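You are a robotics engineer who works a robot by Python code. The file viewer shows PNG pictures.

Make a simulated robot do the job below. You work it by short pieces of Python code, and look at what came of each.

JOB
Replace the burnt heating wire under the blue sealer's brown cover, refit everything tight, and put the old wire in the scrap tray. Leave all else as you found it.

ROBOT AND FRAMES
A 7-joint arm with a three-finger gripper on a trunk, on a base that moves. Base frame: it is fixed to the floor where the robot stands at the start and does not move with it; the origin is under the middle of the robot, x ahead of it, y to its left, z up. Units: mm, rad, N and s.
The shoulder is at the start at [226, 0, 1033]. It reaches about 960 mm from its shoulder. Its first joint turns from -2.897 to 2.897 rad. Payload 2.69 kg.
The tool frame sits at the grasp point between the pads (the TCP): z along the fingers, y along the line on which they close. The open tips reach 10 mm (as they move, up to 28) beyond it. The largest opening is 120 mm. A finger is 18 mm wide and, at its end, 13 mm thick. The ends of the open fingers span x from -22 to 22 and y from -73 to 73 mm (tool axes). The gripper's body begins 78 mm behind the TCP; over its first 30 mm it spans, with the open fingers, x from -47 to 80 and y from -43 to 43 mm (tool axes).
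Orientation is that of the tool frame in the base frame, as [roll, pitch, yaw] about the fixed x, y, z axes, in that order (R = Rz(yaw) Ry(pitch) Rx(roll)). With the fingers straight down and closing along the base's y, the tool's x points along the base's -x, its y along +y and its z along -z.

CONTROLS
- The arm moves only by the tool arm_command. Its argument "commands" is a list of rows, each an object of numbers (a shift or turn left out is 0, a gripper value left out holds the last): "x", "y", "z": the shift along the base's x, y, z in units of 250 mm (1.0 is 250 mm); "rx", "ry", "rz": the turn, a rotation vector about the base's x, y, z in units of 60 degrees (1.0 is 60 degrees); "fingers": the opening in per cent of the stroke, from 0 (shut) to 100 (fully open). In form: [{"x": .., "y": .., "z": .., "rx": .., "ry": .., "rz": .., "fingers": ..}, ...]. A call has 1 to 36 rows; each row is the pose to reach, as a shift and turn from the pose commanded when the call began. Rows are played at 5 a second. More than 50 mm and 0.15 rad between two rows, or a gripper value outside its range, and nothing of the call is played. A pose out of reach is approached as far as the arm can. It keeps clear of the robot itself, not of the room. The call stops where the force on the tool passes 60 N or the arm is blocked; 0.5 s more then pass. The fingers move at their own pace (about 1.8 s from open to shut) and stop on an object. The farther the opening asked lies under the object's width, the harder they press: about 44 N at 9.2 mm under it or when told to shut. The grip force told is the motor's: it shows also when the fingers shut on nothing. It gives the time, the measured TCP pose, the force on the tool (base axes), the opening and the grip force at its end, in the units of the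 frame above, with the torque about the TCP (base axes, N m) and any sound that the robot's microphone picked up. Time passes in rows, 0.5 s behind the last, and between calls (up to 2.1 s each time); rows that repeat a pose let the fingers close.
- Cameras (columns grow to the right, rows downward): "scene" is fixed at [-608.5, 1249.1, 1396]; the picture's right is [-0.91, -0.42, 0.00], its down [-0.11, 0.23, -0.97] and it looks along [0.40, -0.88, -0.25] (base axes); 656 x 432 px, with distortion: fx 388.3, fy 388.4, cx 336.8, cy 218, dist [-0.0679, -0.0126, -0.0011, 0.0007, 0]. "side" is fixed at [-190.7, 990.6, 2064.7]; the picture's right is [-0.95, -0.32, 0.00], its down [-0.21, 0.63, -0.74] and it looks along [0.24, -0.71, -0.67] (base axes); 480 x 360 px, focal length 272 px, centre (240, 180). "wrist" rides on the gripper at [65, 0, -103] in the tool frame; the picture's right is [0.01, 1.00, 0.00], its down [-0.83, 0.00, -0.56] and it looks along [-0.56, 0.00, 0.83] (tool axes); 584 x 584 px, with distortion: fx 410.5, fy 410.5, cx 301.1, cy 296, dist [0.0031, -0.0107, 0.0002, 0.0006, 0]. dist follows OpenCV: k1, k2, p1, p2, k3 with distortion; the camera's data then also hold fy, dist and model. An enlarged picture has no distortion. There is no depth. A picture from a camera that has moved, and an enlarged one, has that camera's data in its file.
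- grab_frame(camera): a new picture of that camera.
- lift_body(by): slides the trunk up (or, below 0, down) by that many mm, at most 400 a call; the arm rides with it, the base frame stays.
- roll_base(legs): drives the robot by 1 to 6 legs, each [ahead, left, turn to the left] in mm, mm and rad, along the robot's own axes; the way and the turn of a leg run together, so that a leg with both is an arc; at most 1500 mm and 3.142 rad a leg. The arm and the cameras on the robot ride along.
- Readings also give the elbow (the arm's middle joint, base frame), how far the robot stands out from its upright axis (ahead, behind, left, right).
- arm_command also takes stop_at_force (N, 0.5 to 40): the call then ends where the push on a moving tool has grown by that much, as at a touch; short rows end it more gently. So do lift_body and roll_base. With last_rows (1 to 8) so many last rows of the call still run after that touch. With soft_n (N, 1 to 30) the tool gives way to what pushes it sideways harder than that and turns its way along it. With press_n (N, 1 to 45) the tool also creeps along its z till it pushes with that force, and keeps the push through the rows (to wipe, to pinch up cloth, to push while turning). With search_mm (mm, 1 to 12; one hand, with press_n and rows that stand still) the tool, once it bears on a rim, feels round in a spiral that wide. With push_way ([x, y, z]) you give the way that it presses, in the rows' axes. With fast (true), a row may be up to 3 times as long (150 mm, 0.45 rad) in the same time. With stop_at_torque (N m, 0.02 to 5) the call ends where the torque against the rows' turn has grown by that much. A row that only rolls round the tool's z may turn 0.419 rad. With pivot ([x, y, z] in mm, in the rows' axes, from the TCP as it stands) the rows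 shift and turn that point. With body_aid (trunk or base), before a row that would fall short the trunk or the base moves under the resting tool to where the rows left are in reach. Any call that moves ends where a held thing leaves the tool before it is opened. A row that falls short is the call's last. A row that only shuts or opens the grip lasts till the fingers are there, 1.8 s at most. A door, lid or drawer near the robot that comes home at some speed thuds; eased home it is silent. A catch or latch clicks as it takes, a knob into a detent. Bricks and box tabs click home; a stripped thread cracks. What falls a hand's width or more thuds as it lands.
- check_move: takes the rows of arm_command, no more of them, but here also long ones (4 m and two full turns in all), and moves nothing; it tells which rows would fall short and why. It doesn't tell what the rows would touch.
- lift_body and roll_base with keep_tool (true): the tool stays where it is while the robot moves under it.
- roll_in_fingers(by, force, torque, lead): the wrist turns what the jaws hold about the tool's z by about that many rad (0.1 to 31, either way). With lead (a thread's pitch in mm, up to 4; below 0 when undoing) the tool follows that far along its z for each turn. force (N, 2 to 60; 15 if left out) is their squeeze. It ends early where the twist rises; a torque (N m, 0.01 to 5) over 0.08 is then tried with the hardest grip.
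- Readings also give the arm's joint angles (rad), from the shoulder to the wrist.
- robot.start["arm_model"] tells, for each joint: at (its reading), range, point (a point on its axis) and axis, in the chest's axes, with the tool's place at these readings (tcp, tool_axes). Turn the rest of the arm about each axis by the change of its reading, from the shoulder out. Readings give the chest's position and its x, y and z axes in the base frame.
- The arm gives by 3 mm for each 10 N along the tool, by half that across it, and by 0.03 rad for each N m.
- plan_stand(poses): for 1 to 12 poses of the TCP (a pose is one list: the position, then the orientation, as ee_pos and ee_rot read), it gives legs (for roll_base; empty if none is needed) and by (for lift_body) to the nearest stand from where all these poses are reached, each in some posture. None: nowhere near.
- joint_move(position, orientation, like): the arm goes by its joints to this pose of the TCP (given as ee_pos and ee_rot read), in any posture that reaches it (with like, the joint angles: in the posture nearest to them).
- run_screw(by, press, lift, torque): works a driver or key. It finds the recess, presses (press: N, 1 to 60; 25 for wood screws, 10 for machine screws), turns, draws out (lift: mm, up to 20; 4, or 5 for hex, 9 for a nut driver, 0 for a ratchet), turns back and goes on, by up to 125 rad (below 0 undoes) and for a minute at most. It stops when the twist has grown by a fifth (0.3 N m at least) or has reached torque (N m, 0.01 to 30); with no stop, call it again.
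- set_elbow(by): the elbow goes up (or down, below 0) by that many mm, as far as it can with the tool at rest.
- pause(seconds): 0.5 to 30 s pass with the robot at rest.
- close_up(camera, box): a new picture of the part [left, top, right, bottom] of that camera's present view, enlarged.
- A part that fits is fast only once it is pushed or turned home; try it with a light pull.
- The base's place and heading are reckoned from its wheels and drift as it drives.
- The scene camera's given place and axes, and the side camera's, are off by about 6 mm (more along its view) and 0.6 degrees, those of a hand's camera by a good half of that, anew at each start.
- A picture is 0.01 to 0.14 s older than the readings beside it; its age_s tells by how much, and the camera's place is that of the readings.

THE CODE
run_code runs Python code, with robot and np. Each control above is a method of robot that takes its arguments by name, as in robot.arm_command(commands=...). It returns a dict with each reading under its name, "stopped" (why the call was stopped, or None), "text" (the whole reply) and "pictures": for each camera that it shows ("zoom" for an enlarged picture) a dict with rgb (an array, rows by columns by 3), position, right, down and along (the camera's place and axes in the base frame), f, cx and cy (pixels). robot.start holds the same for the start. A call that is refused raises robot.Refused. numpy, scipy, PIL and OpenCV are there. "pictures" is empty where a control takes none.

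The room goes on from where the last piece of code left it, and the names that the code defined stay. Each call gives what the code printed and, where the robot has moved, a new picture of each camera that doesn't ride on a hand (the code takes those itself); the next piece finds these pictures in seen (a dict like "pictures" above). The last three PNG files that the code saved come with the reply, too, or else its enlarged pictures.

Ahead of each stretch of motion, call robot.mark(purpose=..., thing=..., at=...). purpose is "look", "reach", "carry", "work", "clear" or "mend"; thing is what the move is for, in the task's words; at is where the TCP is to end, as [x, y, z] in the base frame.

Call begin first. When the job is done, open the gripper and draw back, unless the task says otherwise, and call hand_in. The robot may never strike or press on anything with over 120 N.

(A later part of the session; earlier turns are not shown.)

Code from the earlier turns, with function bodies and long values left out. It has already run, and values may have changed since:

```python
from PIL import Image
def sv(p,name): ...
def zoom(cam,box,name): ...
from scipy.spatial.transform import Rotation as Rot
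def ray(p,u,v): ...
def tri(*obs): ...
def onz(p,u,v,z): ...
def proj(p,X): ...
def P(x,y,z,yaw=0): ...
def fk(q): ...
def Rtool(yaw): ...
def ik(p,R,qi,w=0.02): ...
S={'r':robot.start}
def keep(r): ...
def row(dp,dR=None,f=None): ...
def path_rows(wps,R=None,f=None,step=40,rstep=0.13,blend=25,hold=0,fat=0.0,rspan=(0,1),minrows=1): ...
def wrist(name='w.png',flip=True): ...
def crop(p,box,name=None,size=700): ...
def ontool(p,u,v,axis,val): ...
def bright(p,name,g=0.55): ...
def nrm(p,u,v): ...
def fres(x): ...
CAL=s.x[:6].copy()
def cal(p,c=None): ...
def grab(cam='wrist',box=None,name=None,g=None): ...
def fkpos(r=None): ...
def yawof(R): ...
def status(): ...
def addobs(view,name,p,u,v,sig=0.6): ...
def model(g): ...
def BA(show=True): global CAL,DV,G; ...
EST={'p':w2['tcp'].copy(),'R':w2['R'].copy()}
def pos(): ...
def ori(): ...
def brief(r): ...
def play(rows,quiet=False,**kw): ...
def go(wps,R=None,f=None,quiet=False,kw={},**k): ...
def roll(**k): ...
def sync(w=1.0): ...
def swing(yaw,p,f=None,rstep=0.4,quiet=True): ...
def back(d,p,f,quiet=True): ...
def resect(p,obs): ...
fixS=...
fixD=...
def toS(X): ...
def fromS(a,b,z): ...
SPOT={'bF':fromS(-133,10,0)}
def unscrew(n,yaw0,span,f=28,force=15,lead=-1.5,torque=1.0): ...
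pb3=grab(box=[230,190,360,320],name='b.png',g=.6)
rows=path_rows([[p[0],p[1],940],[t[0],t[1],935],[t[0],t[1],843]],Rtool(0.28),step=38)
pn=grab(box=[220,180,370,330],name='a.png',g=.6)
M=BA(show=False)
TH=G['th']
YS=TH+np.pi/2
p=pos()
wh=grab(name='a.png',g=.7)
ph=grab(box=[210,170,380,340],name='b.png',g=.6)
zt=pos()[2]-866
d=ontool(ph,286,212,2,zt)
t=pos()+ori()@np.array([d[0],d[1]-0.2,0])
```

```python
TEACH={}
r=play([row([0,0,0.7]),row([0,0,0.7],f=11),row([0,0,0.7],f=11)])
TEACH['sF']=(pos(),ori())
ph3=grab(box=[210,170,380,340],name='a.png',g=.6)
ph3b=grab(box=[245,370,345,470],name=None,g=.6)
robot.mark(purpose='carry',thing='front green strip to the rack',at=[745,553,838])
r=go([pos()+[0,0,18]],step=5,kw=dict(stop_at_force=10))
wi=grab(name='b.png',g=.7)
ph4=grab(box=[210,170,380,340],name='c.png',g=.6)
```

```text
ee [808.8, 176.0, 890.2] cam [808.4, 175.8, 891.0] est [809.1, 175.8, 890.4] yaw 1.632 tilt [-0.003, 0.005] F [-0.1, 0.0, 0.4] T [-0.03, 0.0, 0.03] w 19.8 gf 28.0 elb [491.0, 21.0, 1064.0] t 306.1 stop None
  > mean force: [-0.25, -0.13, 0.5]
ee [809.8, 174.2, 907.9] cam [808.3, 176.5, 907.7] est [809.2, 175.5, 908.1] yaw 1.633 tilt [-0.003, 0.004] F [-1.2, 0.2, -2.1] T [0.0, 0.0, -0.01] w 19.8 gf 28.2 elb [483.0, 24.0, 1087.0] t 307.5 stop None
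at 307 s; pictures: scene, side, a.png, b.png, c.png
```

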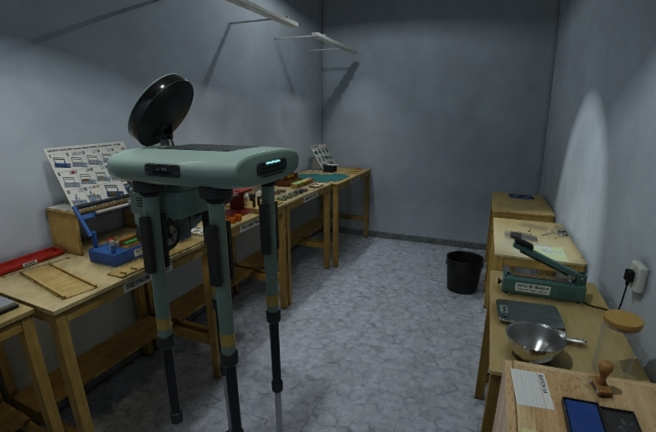

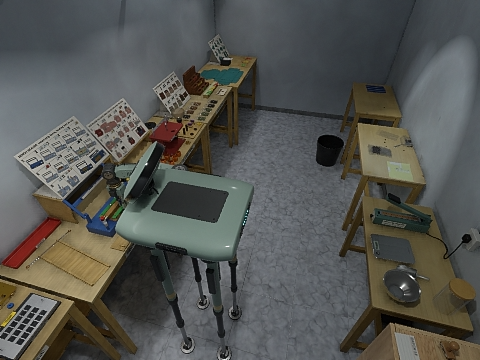

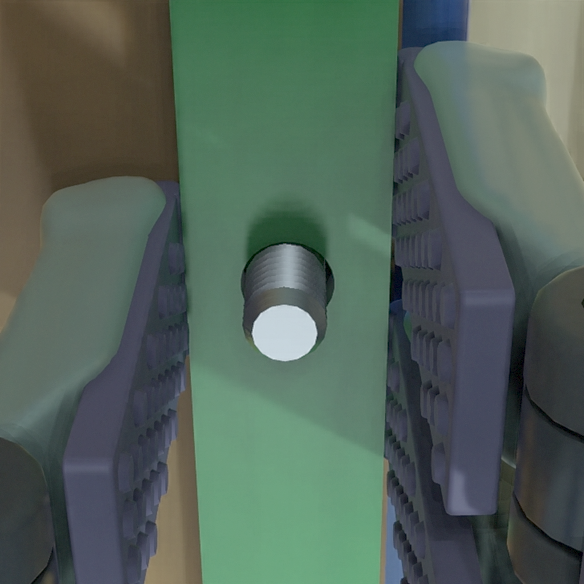

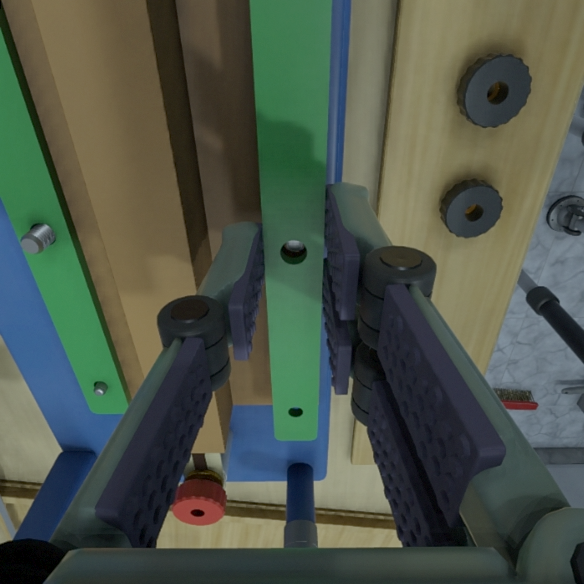

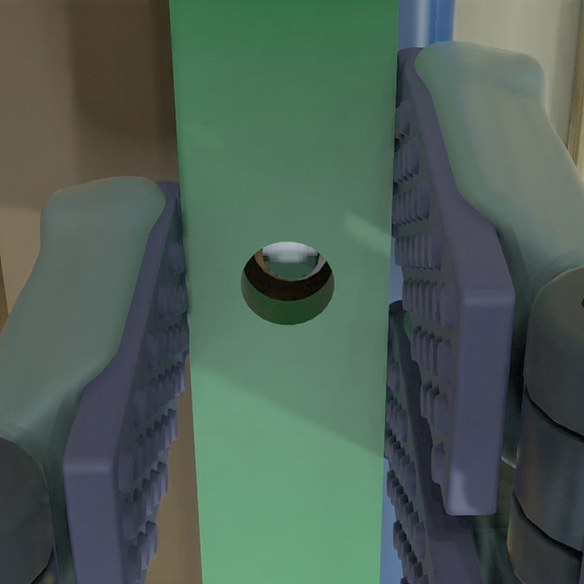

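```python
YR=np.pi/2-0.10
p=pos(); t=np.array([750,552.])
rows=path_rows([[p[0],p[1],965],[t[0],t[1],960],[t[0],t[1],875]],Rtool(YR),step=42,hold=1)
c=robot.check_move(commands=rows)['text']; print(c)
if 'every row' in c:
    r=play(rows); print(r['joint angles'])
    wj=grab(name='a.png',g=.7)
```

```text
every row is in reach
ee [750.4, 551.9, 877.4] cam [751.2, 553.8, 876.4] est [750.4, 552.4, 876.0] yaw 1.469 tilt [0.0, -0.001] F [0.2, -0.1, -0.7] T [0.01, 0.02, -0.01] w 19.8 gf 27.8 elb [757.0, 191.0, 1114.0] t 311.0 stop None
[0.747, 1.868, -1.34, 2.318, 1.943, -1.534, 0.206]
at 311 s; pictures: scene, side, a.png
```

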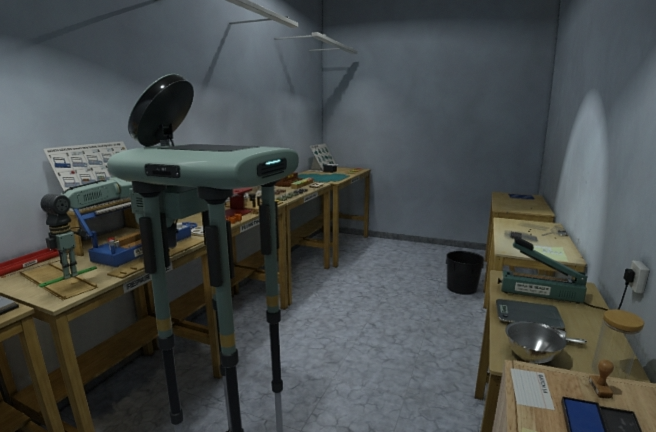

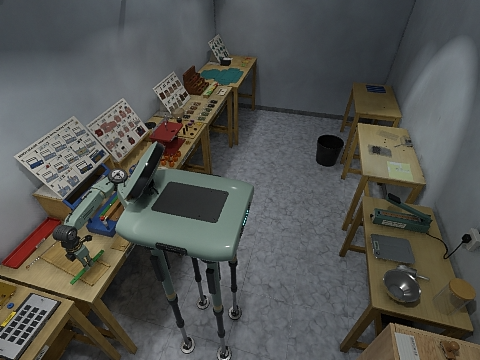

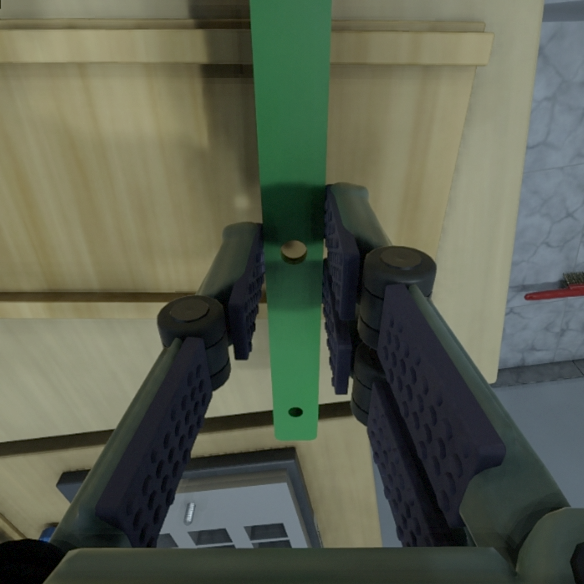

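```python
for uv in [(5,31),(5,61),(490,33),(488,64),(5,303),(5,316),(150,304)]: print(uv,onz(wj,*uv,814),onz(wj,*uv,818))
a=(onz(wj,5,46,816)+onz(wj,490,48,816))/2; b=onz(wj,100,310,816)
dr=onz(wj,5,46,816)-onz(wj,490,48,816); ang=np.arctan2(dr[1],dr[0]); print(ang)
n=np.array([-np.sin(ang),np.cos(ang),0]); mid=(a@n+b@n)/2; print('rails',a@n,b@n,'tcp',pos()@n)
t=pos()+n*(mid-pos()@n); print(t); RACK=dict(ang=ang,mid=mid)
r=go([[t[0],t[1],852]],step=15,quiet=True)
r=go([[t[0],t[1],835]],step=3,kw=dict(stop_at_force=2.5))
wk=grab(name='a.png',g=.7)
```

```text
(5, 31) [839.7 481.9 814. ] [837.3 482.1 818. ]
(5, 61) [843.9 490.2 814. ] [841.4 490.2 818. ]
(490, 33) [680.1 499.3 814. ] [681.6 499.  818. ]
(488, 64) [679.4 508.4 814. ] [681. 508. 818.]
(5, 303) [893.8 586.2 814. ] [890.1 583.8 818. ]
(5, 316) [897.7 593.5 814. ] [893.8 591.  818. ]
(150, 304) [825.3 594.1 814. ] [823.2 591.5 818. ]
-0.10873967798244333
rails 574.3452114644313 682.2213040447332 tcp 630.6084353863105
[750.1757636  550.11923978 876.03248187]
ee [750.0, 550.0, 844.1] cam [750.7, 550.3, 842.0] est [750.3, 550.3, 843.2] yaw 1.468 tilt [0.001, -0.002] F [0.3, -0.5, -0.2] T [-0.01, 0.0, -0.01] w 19.8 gf 28.0 elb [760.0, 189.0, 1094.0] t 313.4 stop stopped in row 6: the force on the tool changed by as much as was asked; the commanded pose now lies on the row's line, as far along as the tool got
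  > stopped in row 6: the force on the tool changed by as much as was asked; the commanded pose now lies on the row's line, as far along as the tool got
at 313 s; pictures: scene, side, a.png
```

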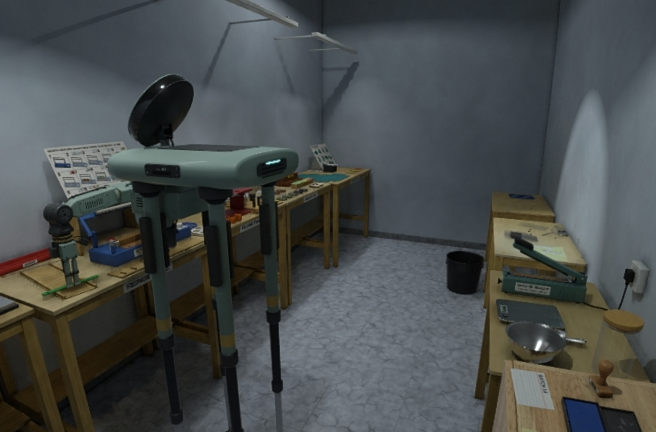

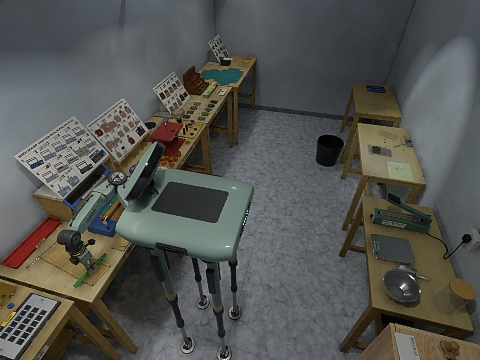

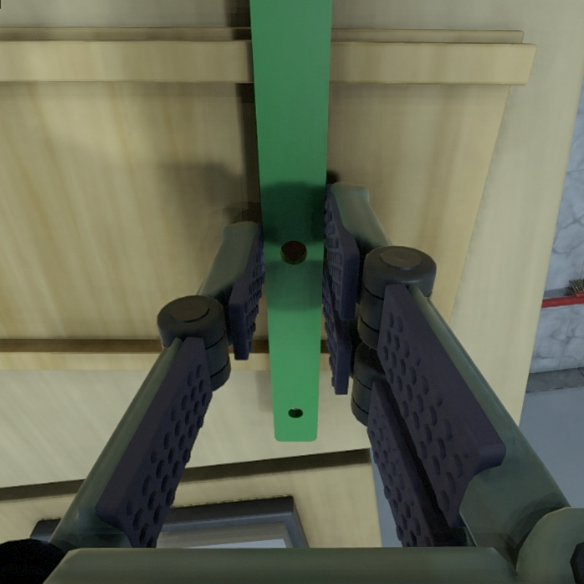

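```python
robot.mark(purpose='clear',thing='front green strip',at=pos().round(0).tolist())
SPOT['sF']=(pos(),ori())
r=play([row([0,0,0],f=27)],quiet=True)
pk=grab(box=[210,170,380,340],name='c.png',g=.6)
t=np.array([903.4,182.3])
robot.mark(purpose='reach',thing='back green strip',at=[*t.round(0),890])
p=pos()
r=go([[p[0],p[1],960],[t[0]-25,t[1]+20,965],[t[0],t[1],935],[t[0],t[1],903]],Rtool(YS),step=42,hold=1)
wh=grab(name='a.png',g=.7)
ph=grab(box=[210,170,380,340],name='b.png',g=.6)
```

```text
ee [903.3, 179.8, 900.3] cam [903.2, 180.9, 900.5] est [903.4, 181.3, 901.7] yaw 1.638 tilt [0.001, 0.003] F [0.4, -0.1, 0.0] T [0.0, -0.02, 0.01] w 32.6 gf 0.2 elb [574.0, 38.0, 1072.0] t 317.9 stop None
at 318 s; pictures: scene, side, c.png, a.png, b.png
```

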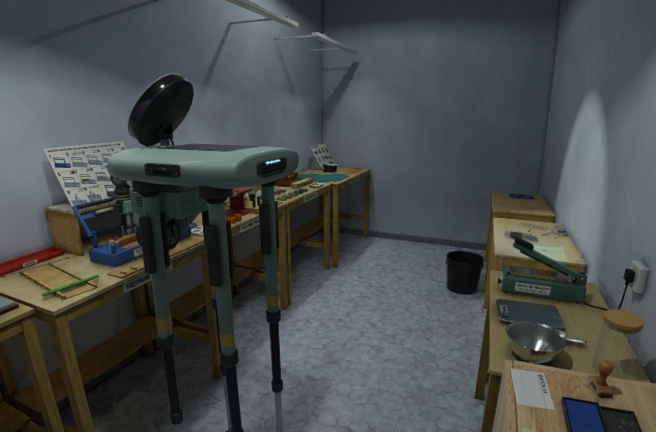

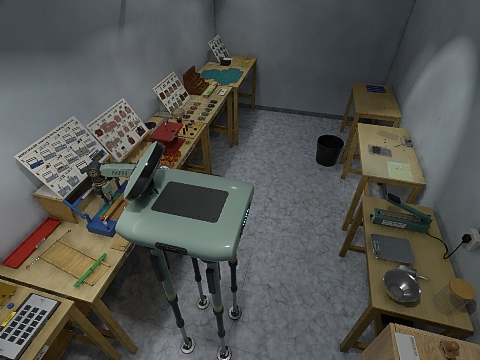

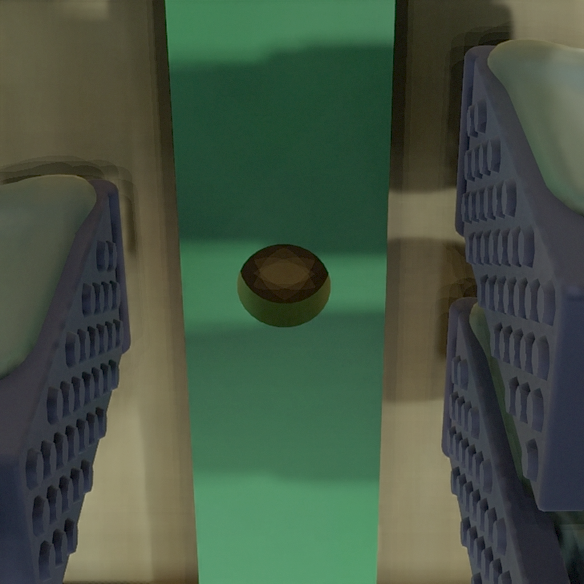

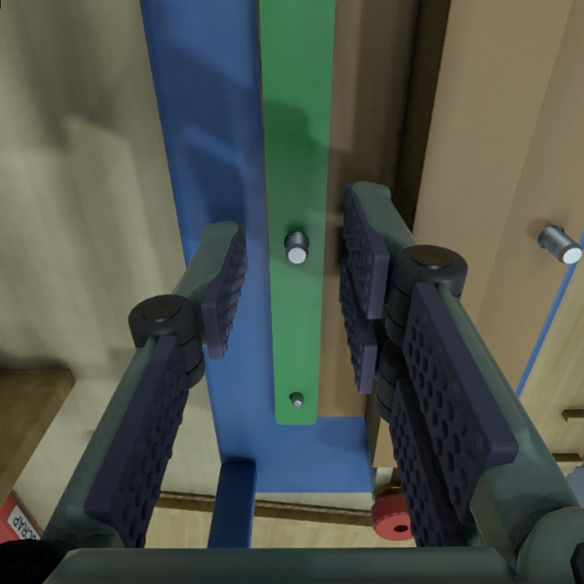

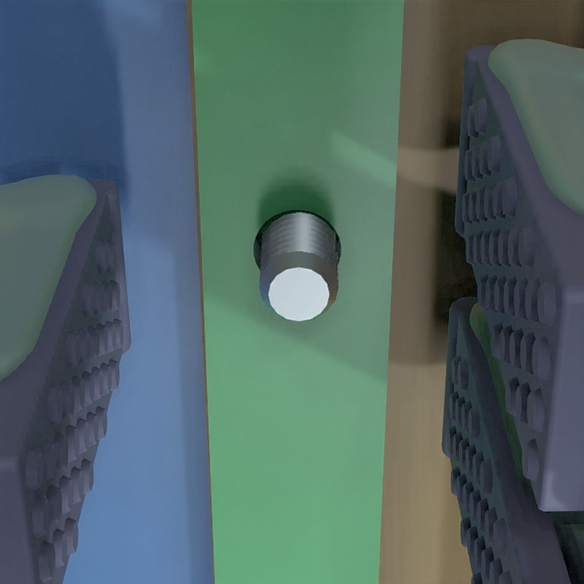

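```python
sync(1.0)
def play(rows,quiet=False,w=0.8,**kw):
    r=keep(robot.arm_command(commands=rows,**kw)); l=rows[-1]
    if r['stopped'] is None and not any(k in kw for k in ('press_n','soft_n','search_mm','pivot')):
        EST['p']=EST['p']+250*np.array([l.get('x',0),l.get('y',0),l.get('z',0)])
        EST['R']=Rot.from_rotvec(np.pi/3*np.array([l.get('rx',0),l.get('ry',0),l.get('rz',0)])).as_matrix()@EST['R']
        sync(w)
    else: sync(1.0)
    if not quiet: brief(r)
    return r
zt=pos()[2]-866; d=ontool(ph,297,250,2,zt); print(d, ontool(ph,192,0,2,zt),ontool(ph,404,0,2,zt),ontool(ph,214,583,2,zt),ontool(ph,380,583,2,zt))
t=pos()+ori()@np.array([d[0],d[1]-0.1,0]); print(t)
r=go([[t[0],t[1],885]],step=3,kw=dict(stop_at_force=2.5))
if r['stopped'] and abs(pos()[2]-889.7)<1.6:
    r=play([row([0,0,0.7]),row([0,0,0.7],f=11),row([0,0,0.7],f=11)])
    TEACH['sB']=(pos(),ori())
    phb3=grab(box=[210,170,380,340],name='a.png',g=.6)
    robot.mark(purpose='carry',thing='back green strip to the rack',at=[812,544,843])
    r=go([pos()+[0,0,18]],step=5,kw=dict(stop_at_force=10))
    wi=grab(name='b.png',g=.7)
```

```text
[-1.6  0.9 34.4] [24.5 -8.9 34.4] [24.5 11.1 34.4] [-46.7  -9.6  34.4] [-46.8  10.7  34.4]
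[902.41389688 181.80856377 900.36069351]
ee [902.3, 182.5, 889.0] cam [902.3, 182.9, 889.7] est [901.8, 182.9, 889.3] yaw 1.639 tilt [0.001, 0.005] F [-0.4, -0.3, 0.5] T [-0.02, -0.01, 0.03] w 32.6 gf 0.0 elb [577.0, 38.0, 1064.0] t 319.9 stop stopped in row 7: the force on the tool changed by as much as was asked; the commanded pose now lies on the row's line, as far along as the tool got
  > stopped in row 7: the force on the tool changed by as much as was asked; the commanded pose now lies on the row's line, as far along as the tool got
ee [902.6, 184.0, 889.9] cam [902.9, 184.2, 890.5] est [902.1, 183.4, 890.2] yaw 1.639 tilt [0.002, 0.006] F [-0.3, 0.3, 0.5] T [0.03, -0.01, 0.0] w 20.1 gf 25.7 elb [575.0, 35.0, 1067.0] t 321.1 stop None
  > mean force: [0.32, 0.2, 0.0]
ee [903.4, 182.6, 910.4] cam [902.5, 184.1, 909.4] est [902.4, 183.3, 909.4] yaw 1.639 tilt [0.002, 0.006] F [-0.2, 0.6, 0.0] T [0.04, 0.01, 0.0] w 20.1 gf 25.9 elb [574.0, 43.0, 1074.0] t 322.4 stop None
at 322 s; pictures: scene, side, a.png, b.png
```

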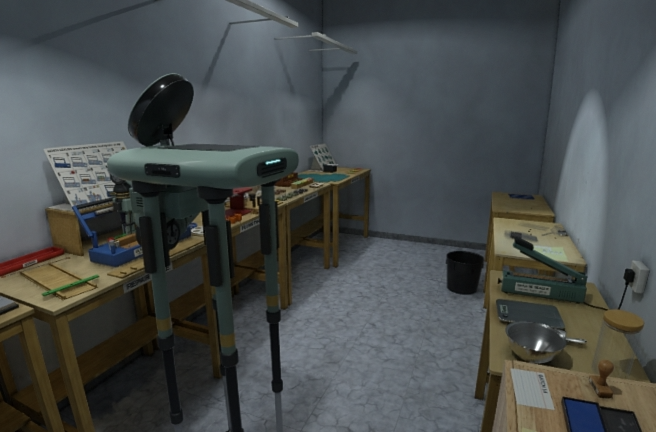

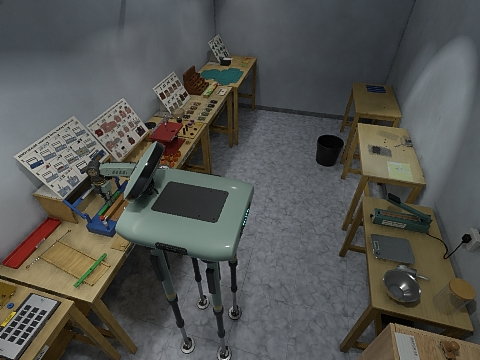

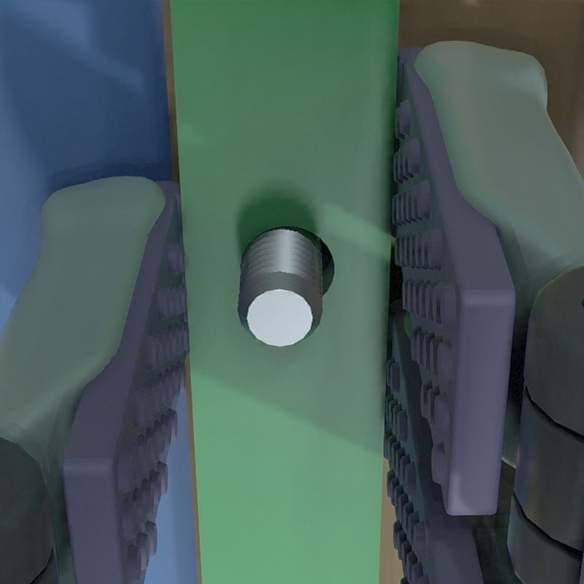

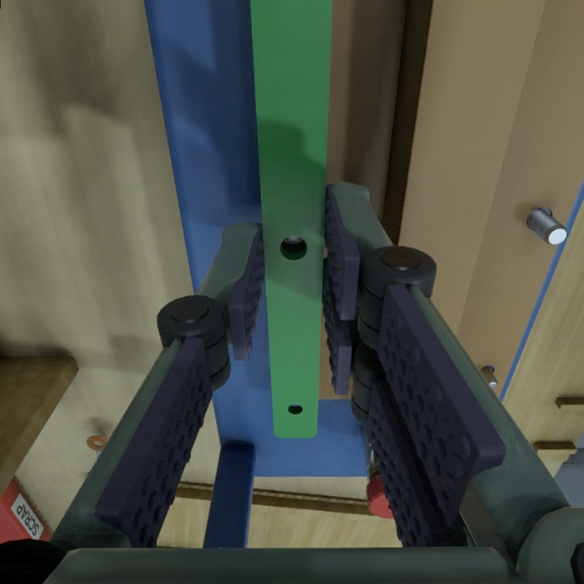

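```python
ur=np.array([np.cos(RACK['ang']),np.sin(RACK['ang']),0])
t=SPOT['sF'][0]+60*ur; p=pos()
r=go([[p[0],p[1],962],[p[0]-40,p[1]+80,965],[t[0],t[1]-40,955],[t[0],t[1],900],[t[0],t[1],850]],Rtool(YR),step=42)
r=go([[t[0],t[1],838]],step=3,kw=dict(stop_at_force=2.5))
robot.mark(purpose='clear',thing='back green strip',at=pos().round(0).tolist())
SPOT['sB']=(pos(),ori())
if r['stopped']:
    r=play([row([0,0,0],f=27)],quiet=True)
    wk=grab(name='c.png',g=.7)
    t=fromS(0,0,0)
    robot.mark(purpose='reach',thing='brown cover',at=[*t[:2].round(0),897])
    p=pos()
    r=go([[p[0],p[1],960],[t[0]-5,t[1]+20,965],[t[0],t[1],945],[t[0],t[1],925]],Rtool(YS),step=42,f=36,fat=0.25,hold=1)
    wh=grab(name='a.png',g=.7)
    ph=grab(box=[190,130,410,350],name='b.png',g=.6)
```

```text
ee [830.4, 414.4, 959.7] cam [831.3, 416.7, 959.1] est [830.3, 415.1, 959.4] yaw 1.541 tilt [-0.001, -0.007] F [-0.2, -0.2, -0.4] T [-0.02, 0.02, 0.0] w 13.5 gf 0.0 elb [655.0, 104.0, 1147.0] t 324.8 stop stopped in row 10: the held thing left the tool; the commanded pose is now the measured one
  > stopped in row 10: the held thing left the tool; the commanded pose is now the measured one
Traceback (most recent call last):
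  File "code40", line 4, in <module>
    r=go([[t[0],t[1],838]],step=3,kw=dict(stop_at_force=2.5))
  File "code20", line 22, in go
    def go(wps,R=None,f=None,quiet=False,kw={},**k): return play(path_rows(wps,R,f,**k),quiet,**kw)
                                                            ~~~~^^^^^^^^^^^^^^^^^^^^^^^^^^^^^^^^^^^
  File "code39", line 3, in play
    r=keep(robot.arm_command(commands=rows,**kw)); l=rows[-1]
           ~~~~~~~~~~~~~~~~~^^^^^^^^^^^^^^^^^^^^
Refused: the rows must be a list of 1 to 36 entries
at 325 s; pictures: scene, side
```

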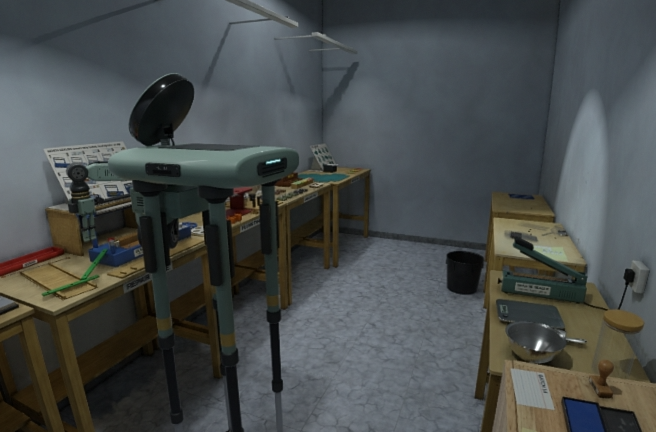

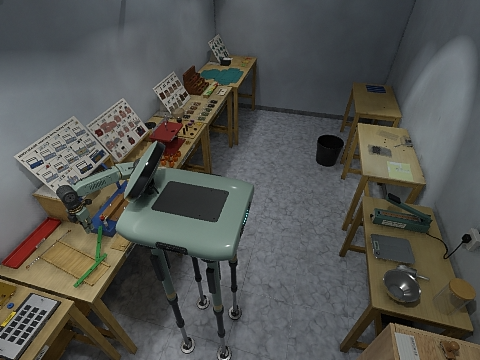

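```python
m1=grab('scene',[35,220,145,305],'a.png',.7)
m2=grab('side',[55,205,135,295],'b.png',.7)
m3=grab(name='c.png',g=.7)
```

```text
at 325 s; pictures: a.png, b.png, c.png
```

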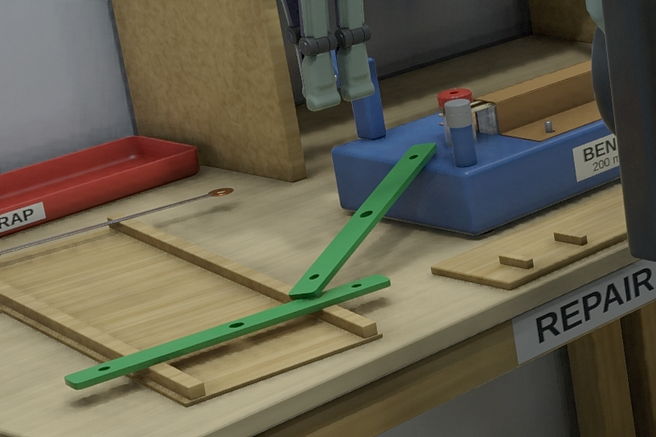

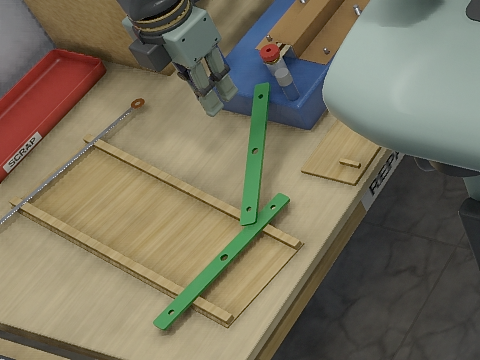

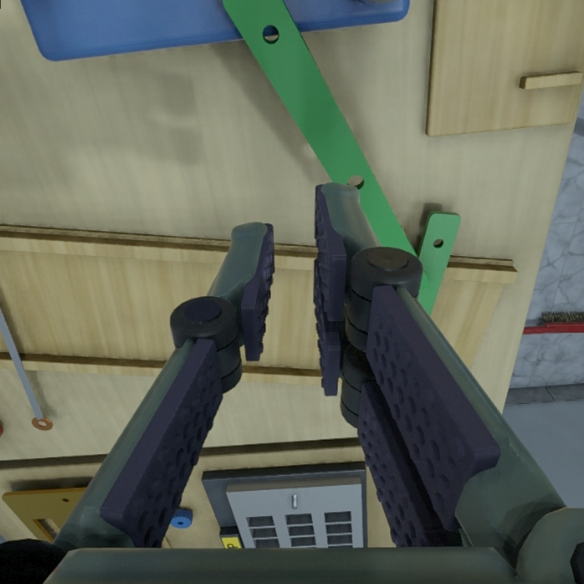

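```python
m4=grab(box=[210,0,420,210],name='a.png',g=.7)
m5=grab(box=[330,150,480,300],name='b.png',g=.7)
M1,M2=fixS(m1),fixD(m2)
print('top',tri((M1,414,156),(M2,261,96)),tri((M1,414,156),(M2,261,96),(m3,271,34)))
print('mid',tri((M1,366,213),(M2,255,151)),tri((M1,366,213),(M2,255,151),(m3,356,182)))
print('low',tri((M1,314,276),(M2,249,208)))
print('other R',tri((M1,357,284),(M2,273,206)),tri((M1,357,284),(M2,273,206),(m3,438,243)),onz(m3,438,243,819))
print('other mid',tri((M1,236,325),(M2,224,257)),'other L',tri((M1,104,368),(M2,171,311)))
print(SPOT['sF'][0])
```

```text
top (array([837.9, 353. , 865.5]), [0.1, 0.1]) (array([837.7, 354.2, 866. ]), [1.0, 0.8, 1.7])
mid (array([798.1, 421.9, 847.8]), [0.0, 0.0]) (array([799.2, 421.6, 847.2]), [0.5, 0.5, 0.8])
low (array([760.7, 488.3, 828.7]), [0.3, 0.3])
other R (array([739.8, 471.8, 819.6]), [0.0, 0.0]) (array([740.6, 472. , 819.3]), [0.6, 0.7, 1.2]) [741.3 473.2 819. ]
other mid (array([749.6, 551.9, 818.6]), [0.1, 0.1]) other L (array([759.5, 631. , 818.8]), [0.0, 0.0])
[750.30257546 550.2852424  843.21239297]
at 325 s; pictures: a.png, b.png
```

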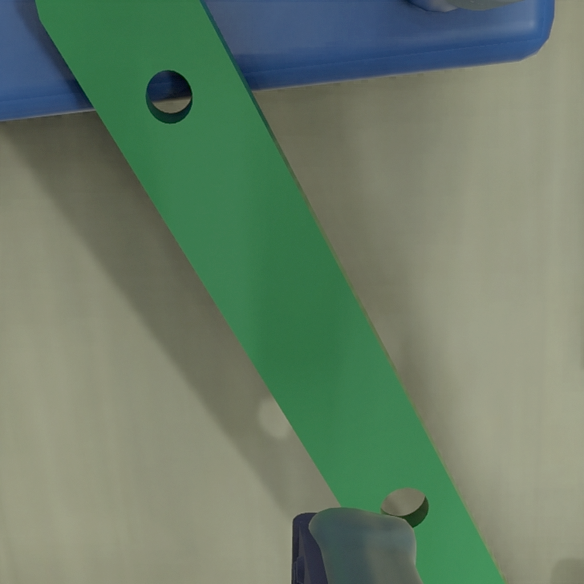

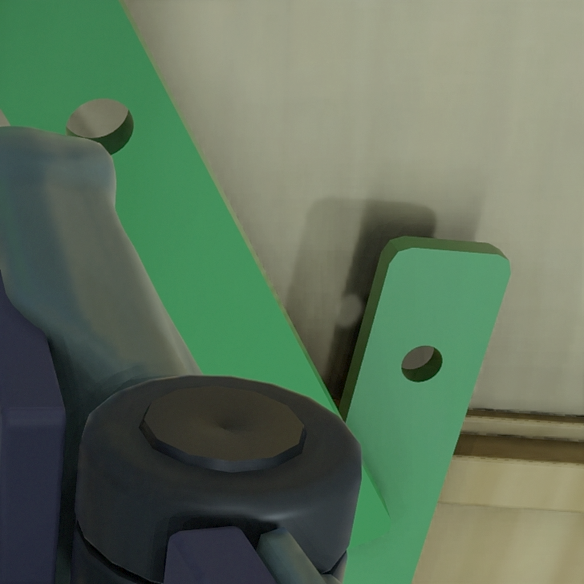

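```python
cm=np.array([799.2,421.8,847.3]); u=np.array([77.1,-134.3,37.3]); u/=np.linalg.norm(u)
n=np.cross(u,[np.cos(TH),np.sin(TH),0]); n/=np.linalg.norm(n); print(n)
Rm=np.c_[u,np.cross(-n,u),-n]
robot.mark(purpose='mend',thing='fallen back green strip: regrip',at=(cm+19.7*n).round(0).tolist())
rows=path_rows([cm+75*n,cm+45*n],Rm,f=32,step=20,rstep=0.11,rspan=(0,0.8),hold=1)
c=robot.check_move(commands=rows)['text']; print(c)
if 'every row' in c:
    r=play(rows)
    wl=grab(name='a.png',g=.7)
    pl=grab(box=[210,150,380,320],name='b.png',g=.6)
```

```text
[-0.01705951  0.2584637   0.96587033]
every row is in reach
ee [798.5, 434.9, 891.7] cam [797.6, 434.2, 892.1] est [797.8, 434.0, 891.5] yaw 2.094 tilt [0.021, -0.262] F [0.6, -0.1, 0.5] T [-0.04, 0.04, -0.01] w 38.5 gf 0.0 elb [705.0, 144.0, 1138.0] t 326.9 stop None
at 327 s; pictures: scene, side, a.png, b.png
```

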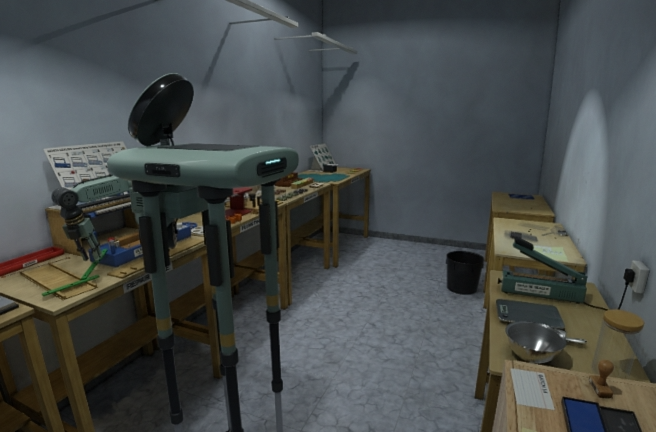

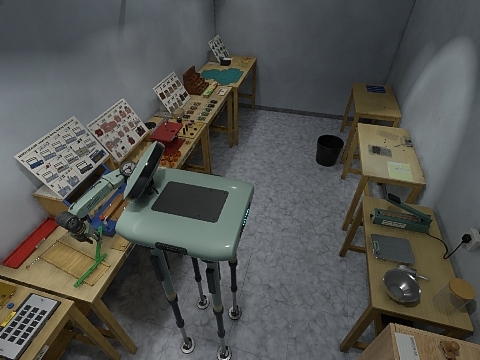

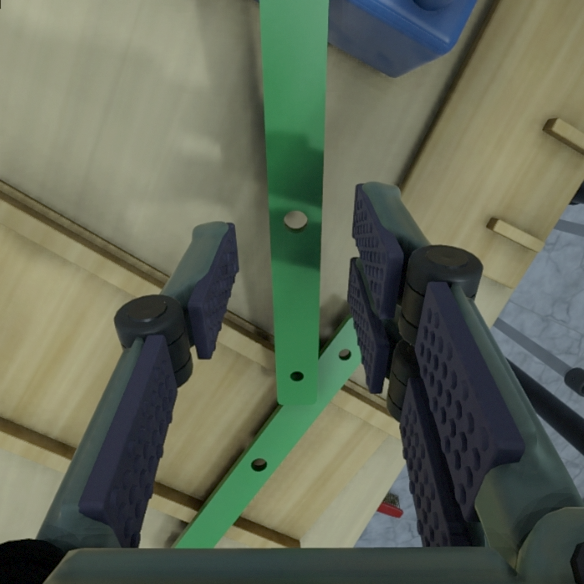

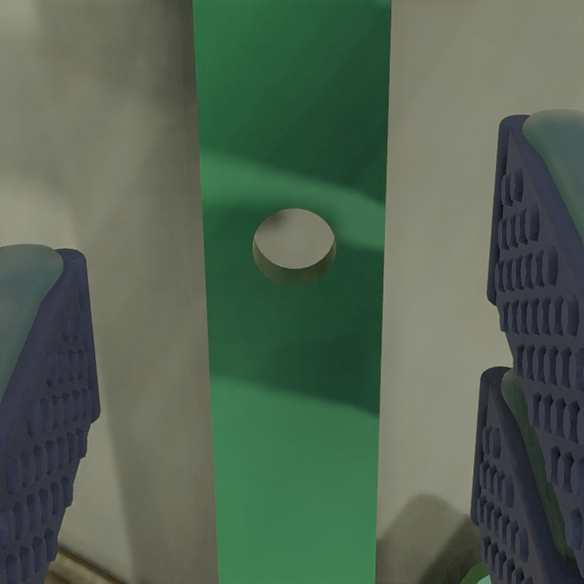

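```python
for zt in (44,45,46,47): print(zt,ontool(pl,294,248,2,zt),ontool(pl,202,248,2,zt)[1],ontool(pl,386,248,2,zt)[1],ontool(wl,297,376,2,zt),ontool(wl,294,1,2,zt))
zt=45.7; d=ontool(pl,294,248,2,zt)
t=pos()+ori()@np.array([d[0],d[1],zt-19.7])
r=go([t],step=8,kw=dict(stop_at_force=4))
if not r['stopped']:
    r=play([row([0,0,0],f=10),row([0,0,0],f=10)])
    pm=grab(box=[210,170,380,340],name='a.png',g=.6)
    r=go([pos()+[0,0,25]],step=10)
    wm=grab(name='b.png',g=.7); pm2=grab(box=[210,170,380,340],name='c.png',g=.6)
```

```text
44 [ 2.2  0.5 44. ] -9.5 10.5 [-77.5   0.6  44. ] [69.4  0.5 44. ]
45 [ 1.7  0.5 45. ] -9.5 10.6 [-78.5   0.6  45. ] [69.4  0.5 45. ]
46 [ 1.3  0.5 46. ] -9.6 10.7 [-79.5   0.6  46. ] [69.4  0.5 46. ]
47 [ 0.8  0.5 47. ] -9.7 10.7 [-80.5   0.6  47. ] [69.5  0.5 47. ]
ee [799.7, 425.2, 865.8] cam [800.3, 426.9, 866.6] est [799.5, 425.5, 866.4] yaw 2.093 tilt [0.022, -0.261] F [-0.7, -0.1, -0.2] T [-0.01, 0.03, 0.02] w 38.5 gf 0.1 elb [709.0, 134.0, 1126.0] t 328.4 stop None
ee [799.7, 425.2, 865.7] cam [800.4, 426.8, 866.5] est [799.7, 425.6, 866.2] yaw 2.093 tilt [0.022, -0.261] F [-0.2, 0.1, 1.3] T [0.0, 0.01, -0.03] w 20.0 gf 33.2 elb [709.0, 134.0, 1126.0] t 329.6 stop None
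  > mean force: [-0.26, -0.19, 0.0]
ee [798.8, 424.9, 893.2] cam [797.0, 426.2, 892.9] est [798.2, 425.4, 892.5] yaw 2.092 tilt [0.021, -0.26] F [-0.5, 0.6, -1.3] T [0.01, 0.01, -0.01] w 20.0 gf 33.3 elb [702.0, 136.0, 1138.0] t 330.7 stop None
at 331 s; pictures: scene, side, a.png, b.png, c.png
```

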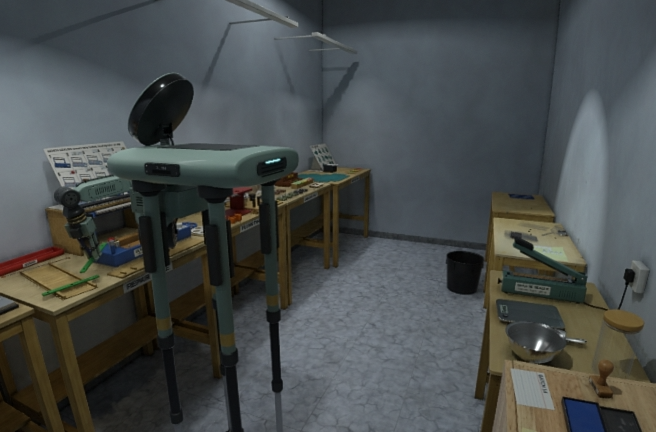

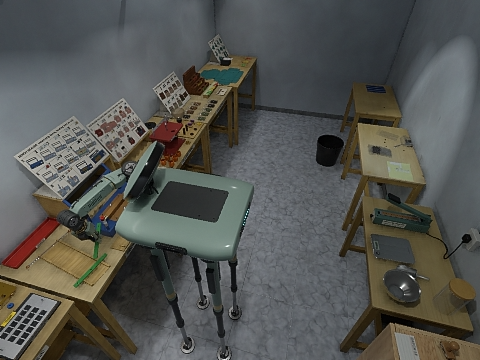

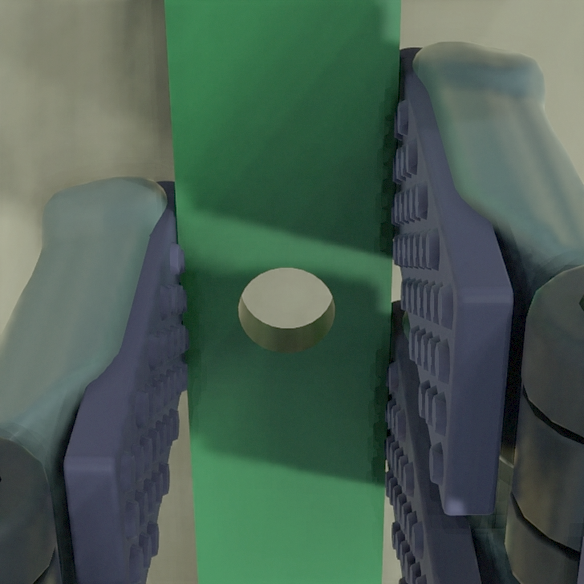

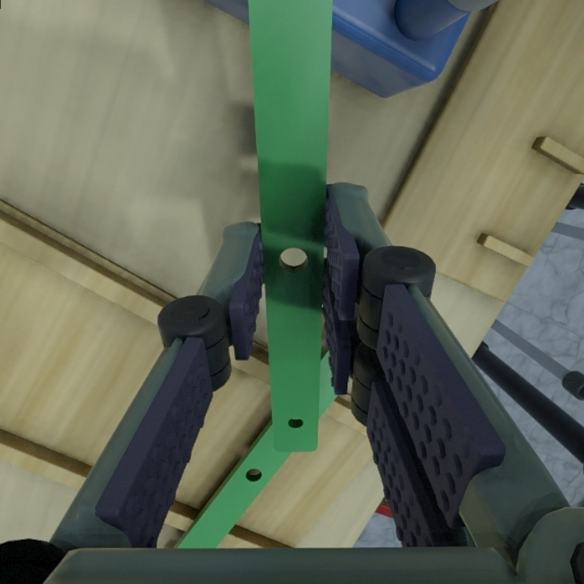

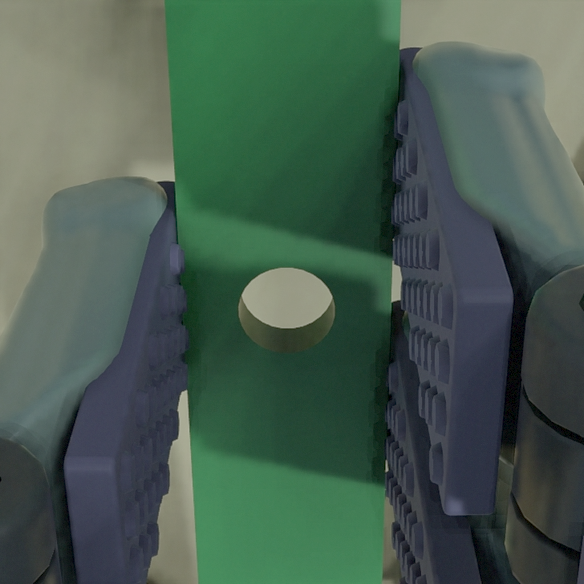

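```python
def must(r):
    if r['stopped']: raise RuntimeError('unexpected stop: '+r['stopped'])
    return r
t=SPOT['sF'][0]+60*ur; p=pos()
robot.mark(purpose='carry',thing='back green strip to the rack',at=[*t[:2].round(0),839])
r=must(go([[t[0],t[1]-30,895],[t[0],t[1],880],[t[0],t[1],848]],Rtool(YR),step=28,rstep=0.12,rspan=(0,0.75)))
r=go([[t[0],t[1],834]],step=3,kw=dict(stop_at_force=2.5))
SPOT['sB']=(pos(),ori())
wk=grab(name='c.png',g=.7)
```

```text
ee [809.4, 542.6, 865.9] cam [812.0, 543.7, 866.2] est [811.1, 543.2, 866.3] yaw 1.481 tilt [0.003, -0.001] F [0.5, 0.0, -0.7] T [0.03, -0.02, 0.03] w 11.6 gf 0.0 elb [754.0, 185.0, 1114.0] t 333.1 stop stopped in row 10: the held thing left the tool; the commanded pose is now the measured one
  > stopped in row 10: the held thing left the tool; the commanded pose is now the measured one
Traceback (most recent call last):
  File "code45", line 6, in <module>
    r=must(go([[t[0],t[1]-30,895],[t[0],t[1],880],[t[0],t[1],848]],Rtool(YR),step=28,rstep=0.12,rspan=(0,0.75)))
  File "code45", line 2, in must
    if r['stopped']: raise RuntimeError('unexpected stop: '+r['stopped'])
                     ^^^^^^^^^^^^^^^^^^^^^^^^^^^^^^^^^^^^^^^^^^^^^^^^^^^^
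RuntimeError: unexpected stop: stopped in row 10: the held thing left the tool; the commanded pose is now the measured one
at 333 s; pictures: scene, side
```

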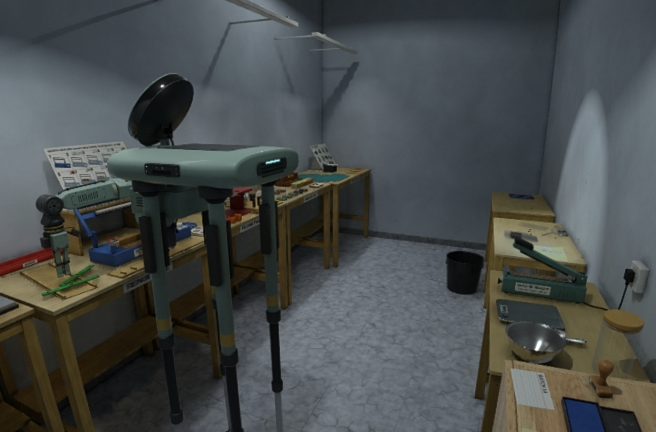

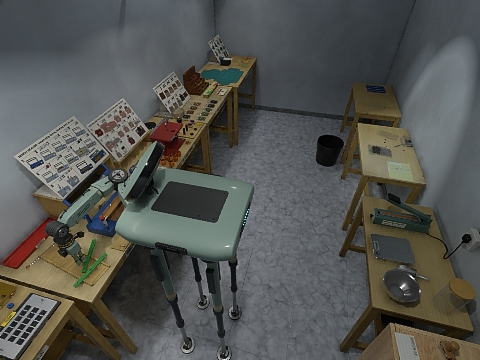

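```python
m1=grab('scene',[25,230,125,305],'a.png',.7)
m2=grab('side',[50,215,130,295],'b.png',.7)
m3=grab(name='c.png',g=.7)
```

```text
at 334 s; pictures: a.png, b.png, c.png
```

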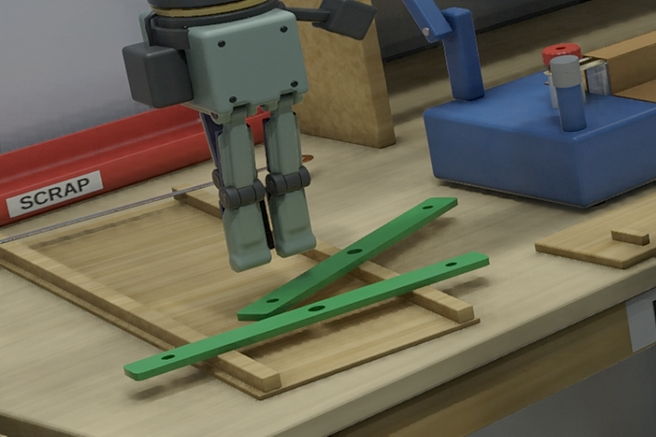

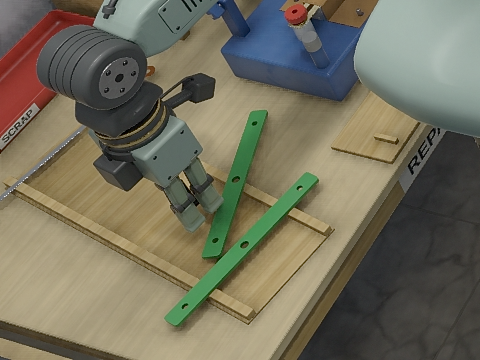

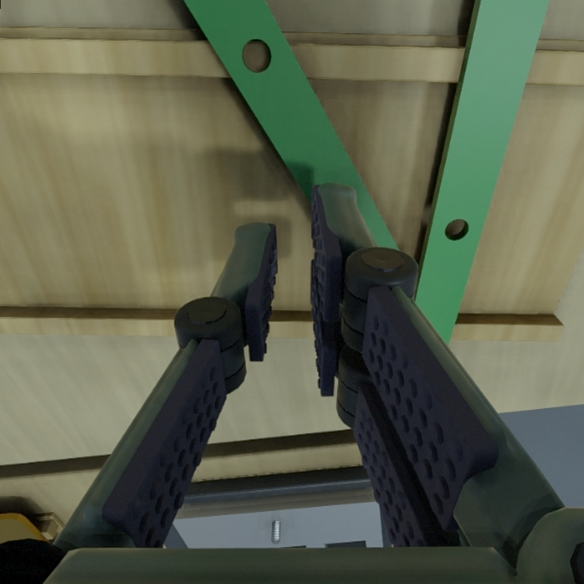

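```python
def edges(p,v,lo,hi):
    a=np.asarray(p['rgb']).astype(float)[v-3:v+4].mean(0); g=a[:,1]-(a[:,0]+a[:,2])/2
    d=np.gradient(g); i=lo+np.argmax(d[lo:hi]); return i
def side(p,q,box,name,k=3):
    a=crop(p,box,None,584)['rgb']; b=crop(q,box,None,584)['rgb']
    d=np.clip(np.abs(a.astype(int)-b.astype(int))*6,0,255).astype(np.uint8)
    im=np.concatenate([((a/255.)**.6*255).astype(np.uint8),((b/255.)**.6*255).astype(np.uint8),d],1); Image.fromarray(im).save(name)
side(pm,pm2,[150,170,430,450],'a.png')
side(wj,wm,[230,190,360,320],'b.png')
M1,M2=fixS(m1),fixD(m2)
H_top=tri((M1,430,207),(M2,256,123)); H_mid=tri((M1,353,251),(M2,236,179),(m3,257,55)); H_low=tri((M1,272,300),(M2,214,239)); print(H_top,H_mid,H_low)
print('other',tri((M1,316,308),(M2,245,244),(m3,457,229)),tri((M1,450,264),(M2,299,187)),tri((M1,167,357),(M2,185,305)))
dd=H_top[0]-H_low[0]; print('yaw',np.arctan2(-dd[1],-dd[0]),'tilt',np.arcsin(dd[2]/np.linalg.norm(dd)))
print(S['r']['chest position'])
```

```text
(array([851.4, 414.5, 817.6]), [0.1, 0.1]) (array([817.9, 487.1, 819.1]), [0.4, 0.3, 0.2]) (array([785.6, 557.7, 819.5]), [0.3, 0.3])
other (array([749.4, 551.8, 818.7]), [0.5, 0.4, 0.1]) (array([741.3, 471.9, 818.3]), [0.2, 0.2]) (array([759.5, 631.4, 818.7]), [0.4, 0.4])
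yaw 2.0015200053934867 tilt -0.012055709756332198
[368.0, 369.7, 1002.5]
at 334 s; pictures: a.png, b.png
```

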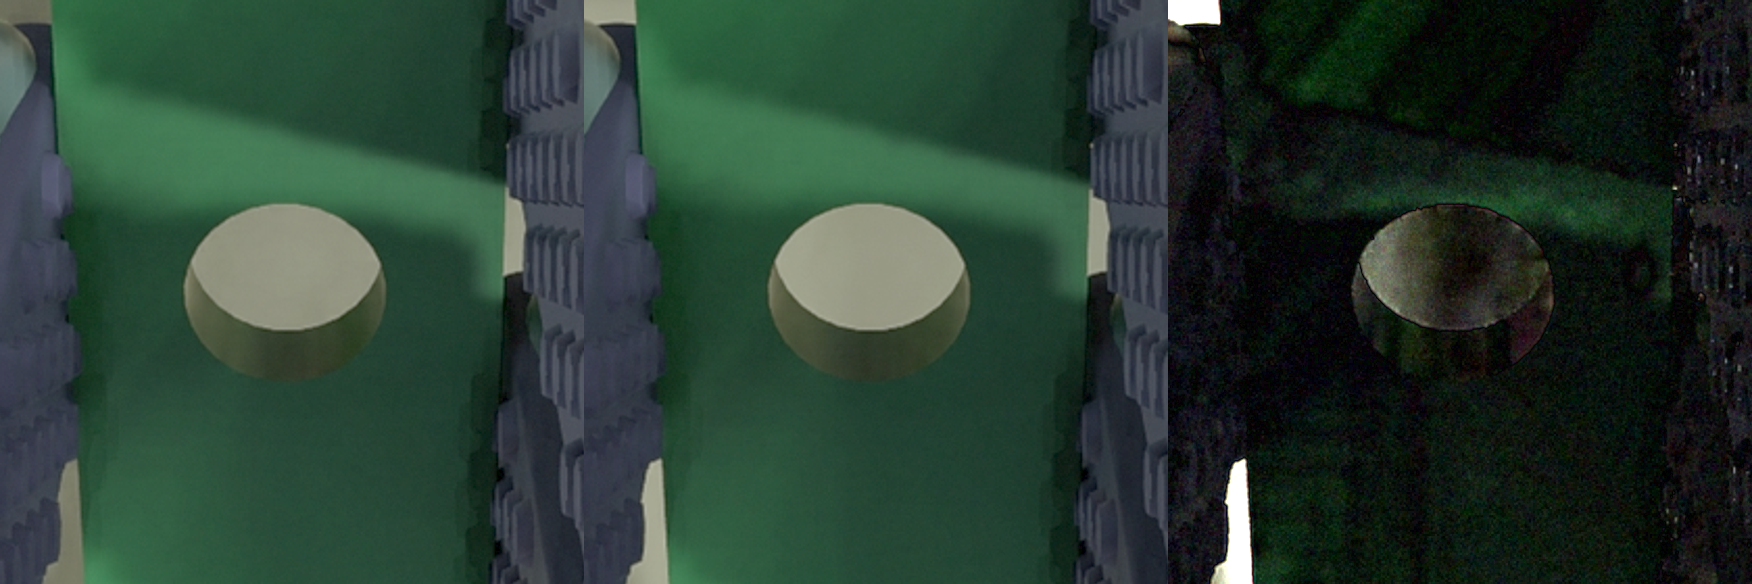

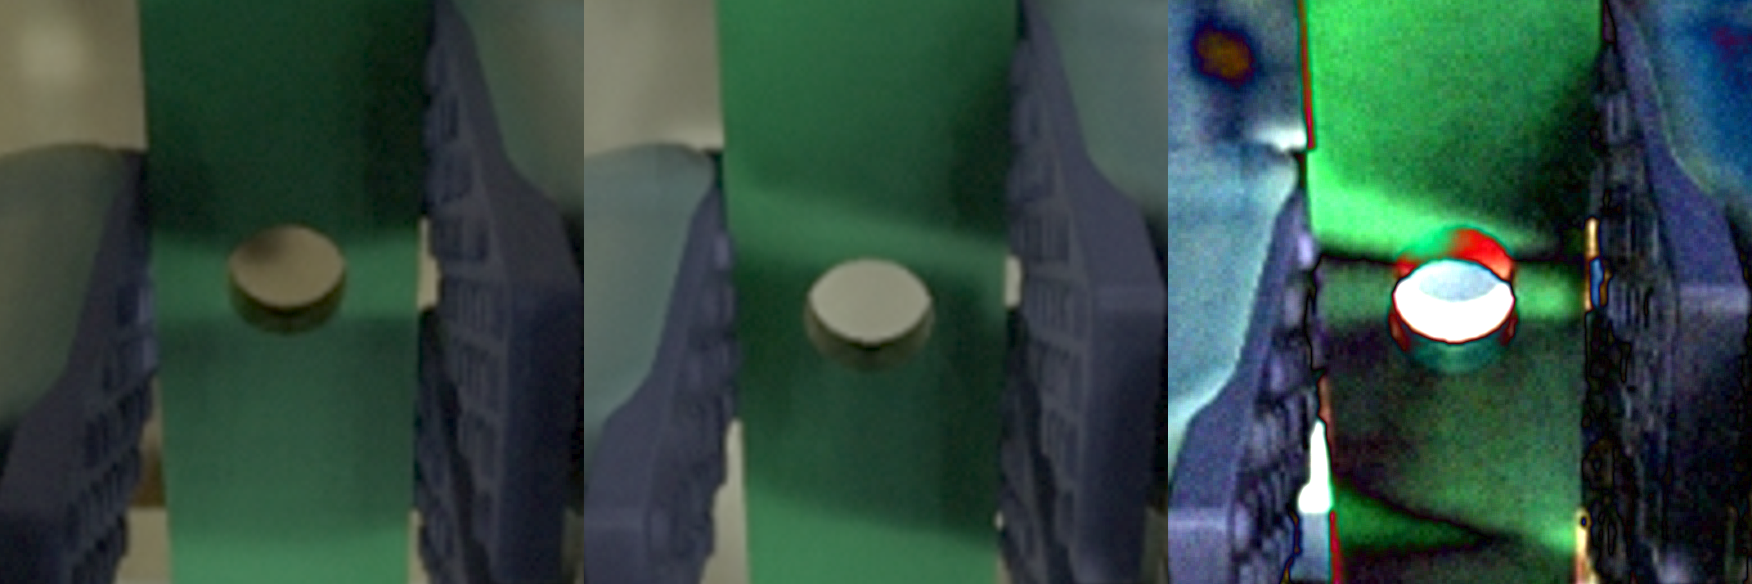

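```python
t=fromS(0,0,0)
robot.mark(purpose='reach',thing='brown cover',at=[*t[:2].round(0),896])
p=pos()
r=must(go([[p[0],p[1]-20,955],[t[0]-5,t[1]+30,962],[t[0],t[1],945],[t[0],t[1],925]],Rtool(YS),step=42,f=34,hold=1))
wh=grab(name='a.png',g=.7)
ph=grab(box=[190,130,410,350],name='b.png',g=.6)
```

```text
ee [855.2, 178.6, 924.6] cam [855.5, 179.7, 925.3] est [855.8, 179.4, 924.6] yaw 1.637 tilt [-0.0, -0.001] F [0.4, 0.9, 0.3] T [0.0, 0.0, -0.03] w 40.3 gf 0.0 elb [533.0, 30.0, 1093.0] t 337.0 stop None
at 337 s; pictures: scene, side, a.png, b.png
```

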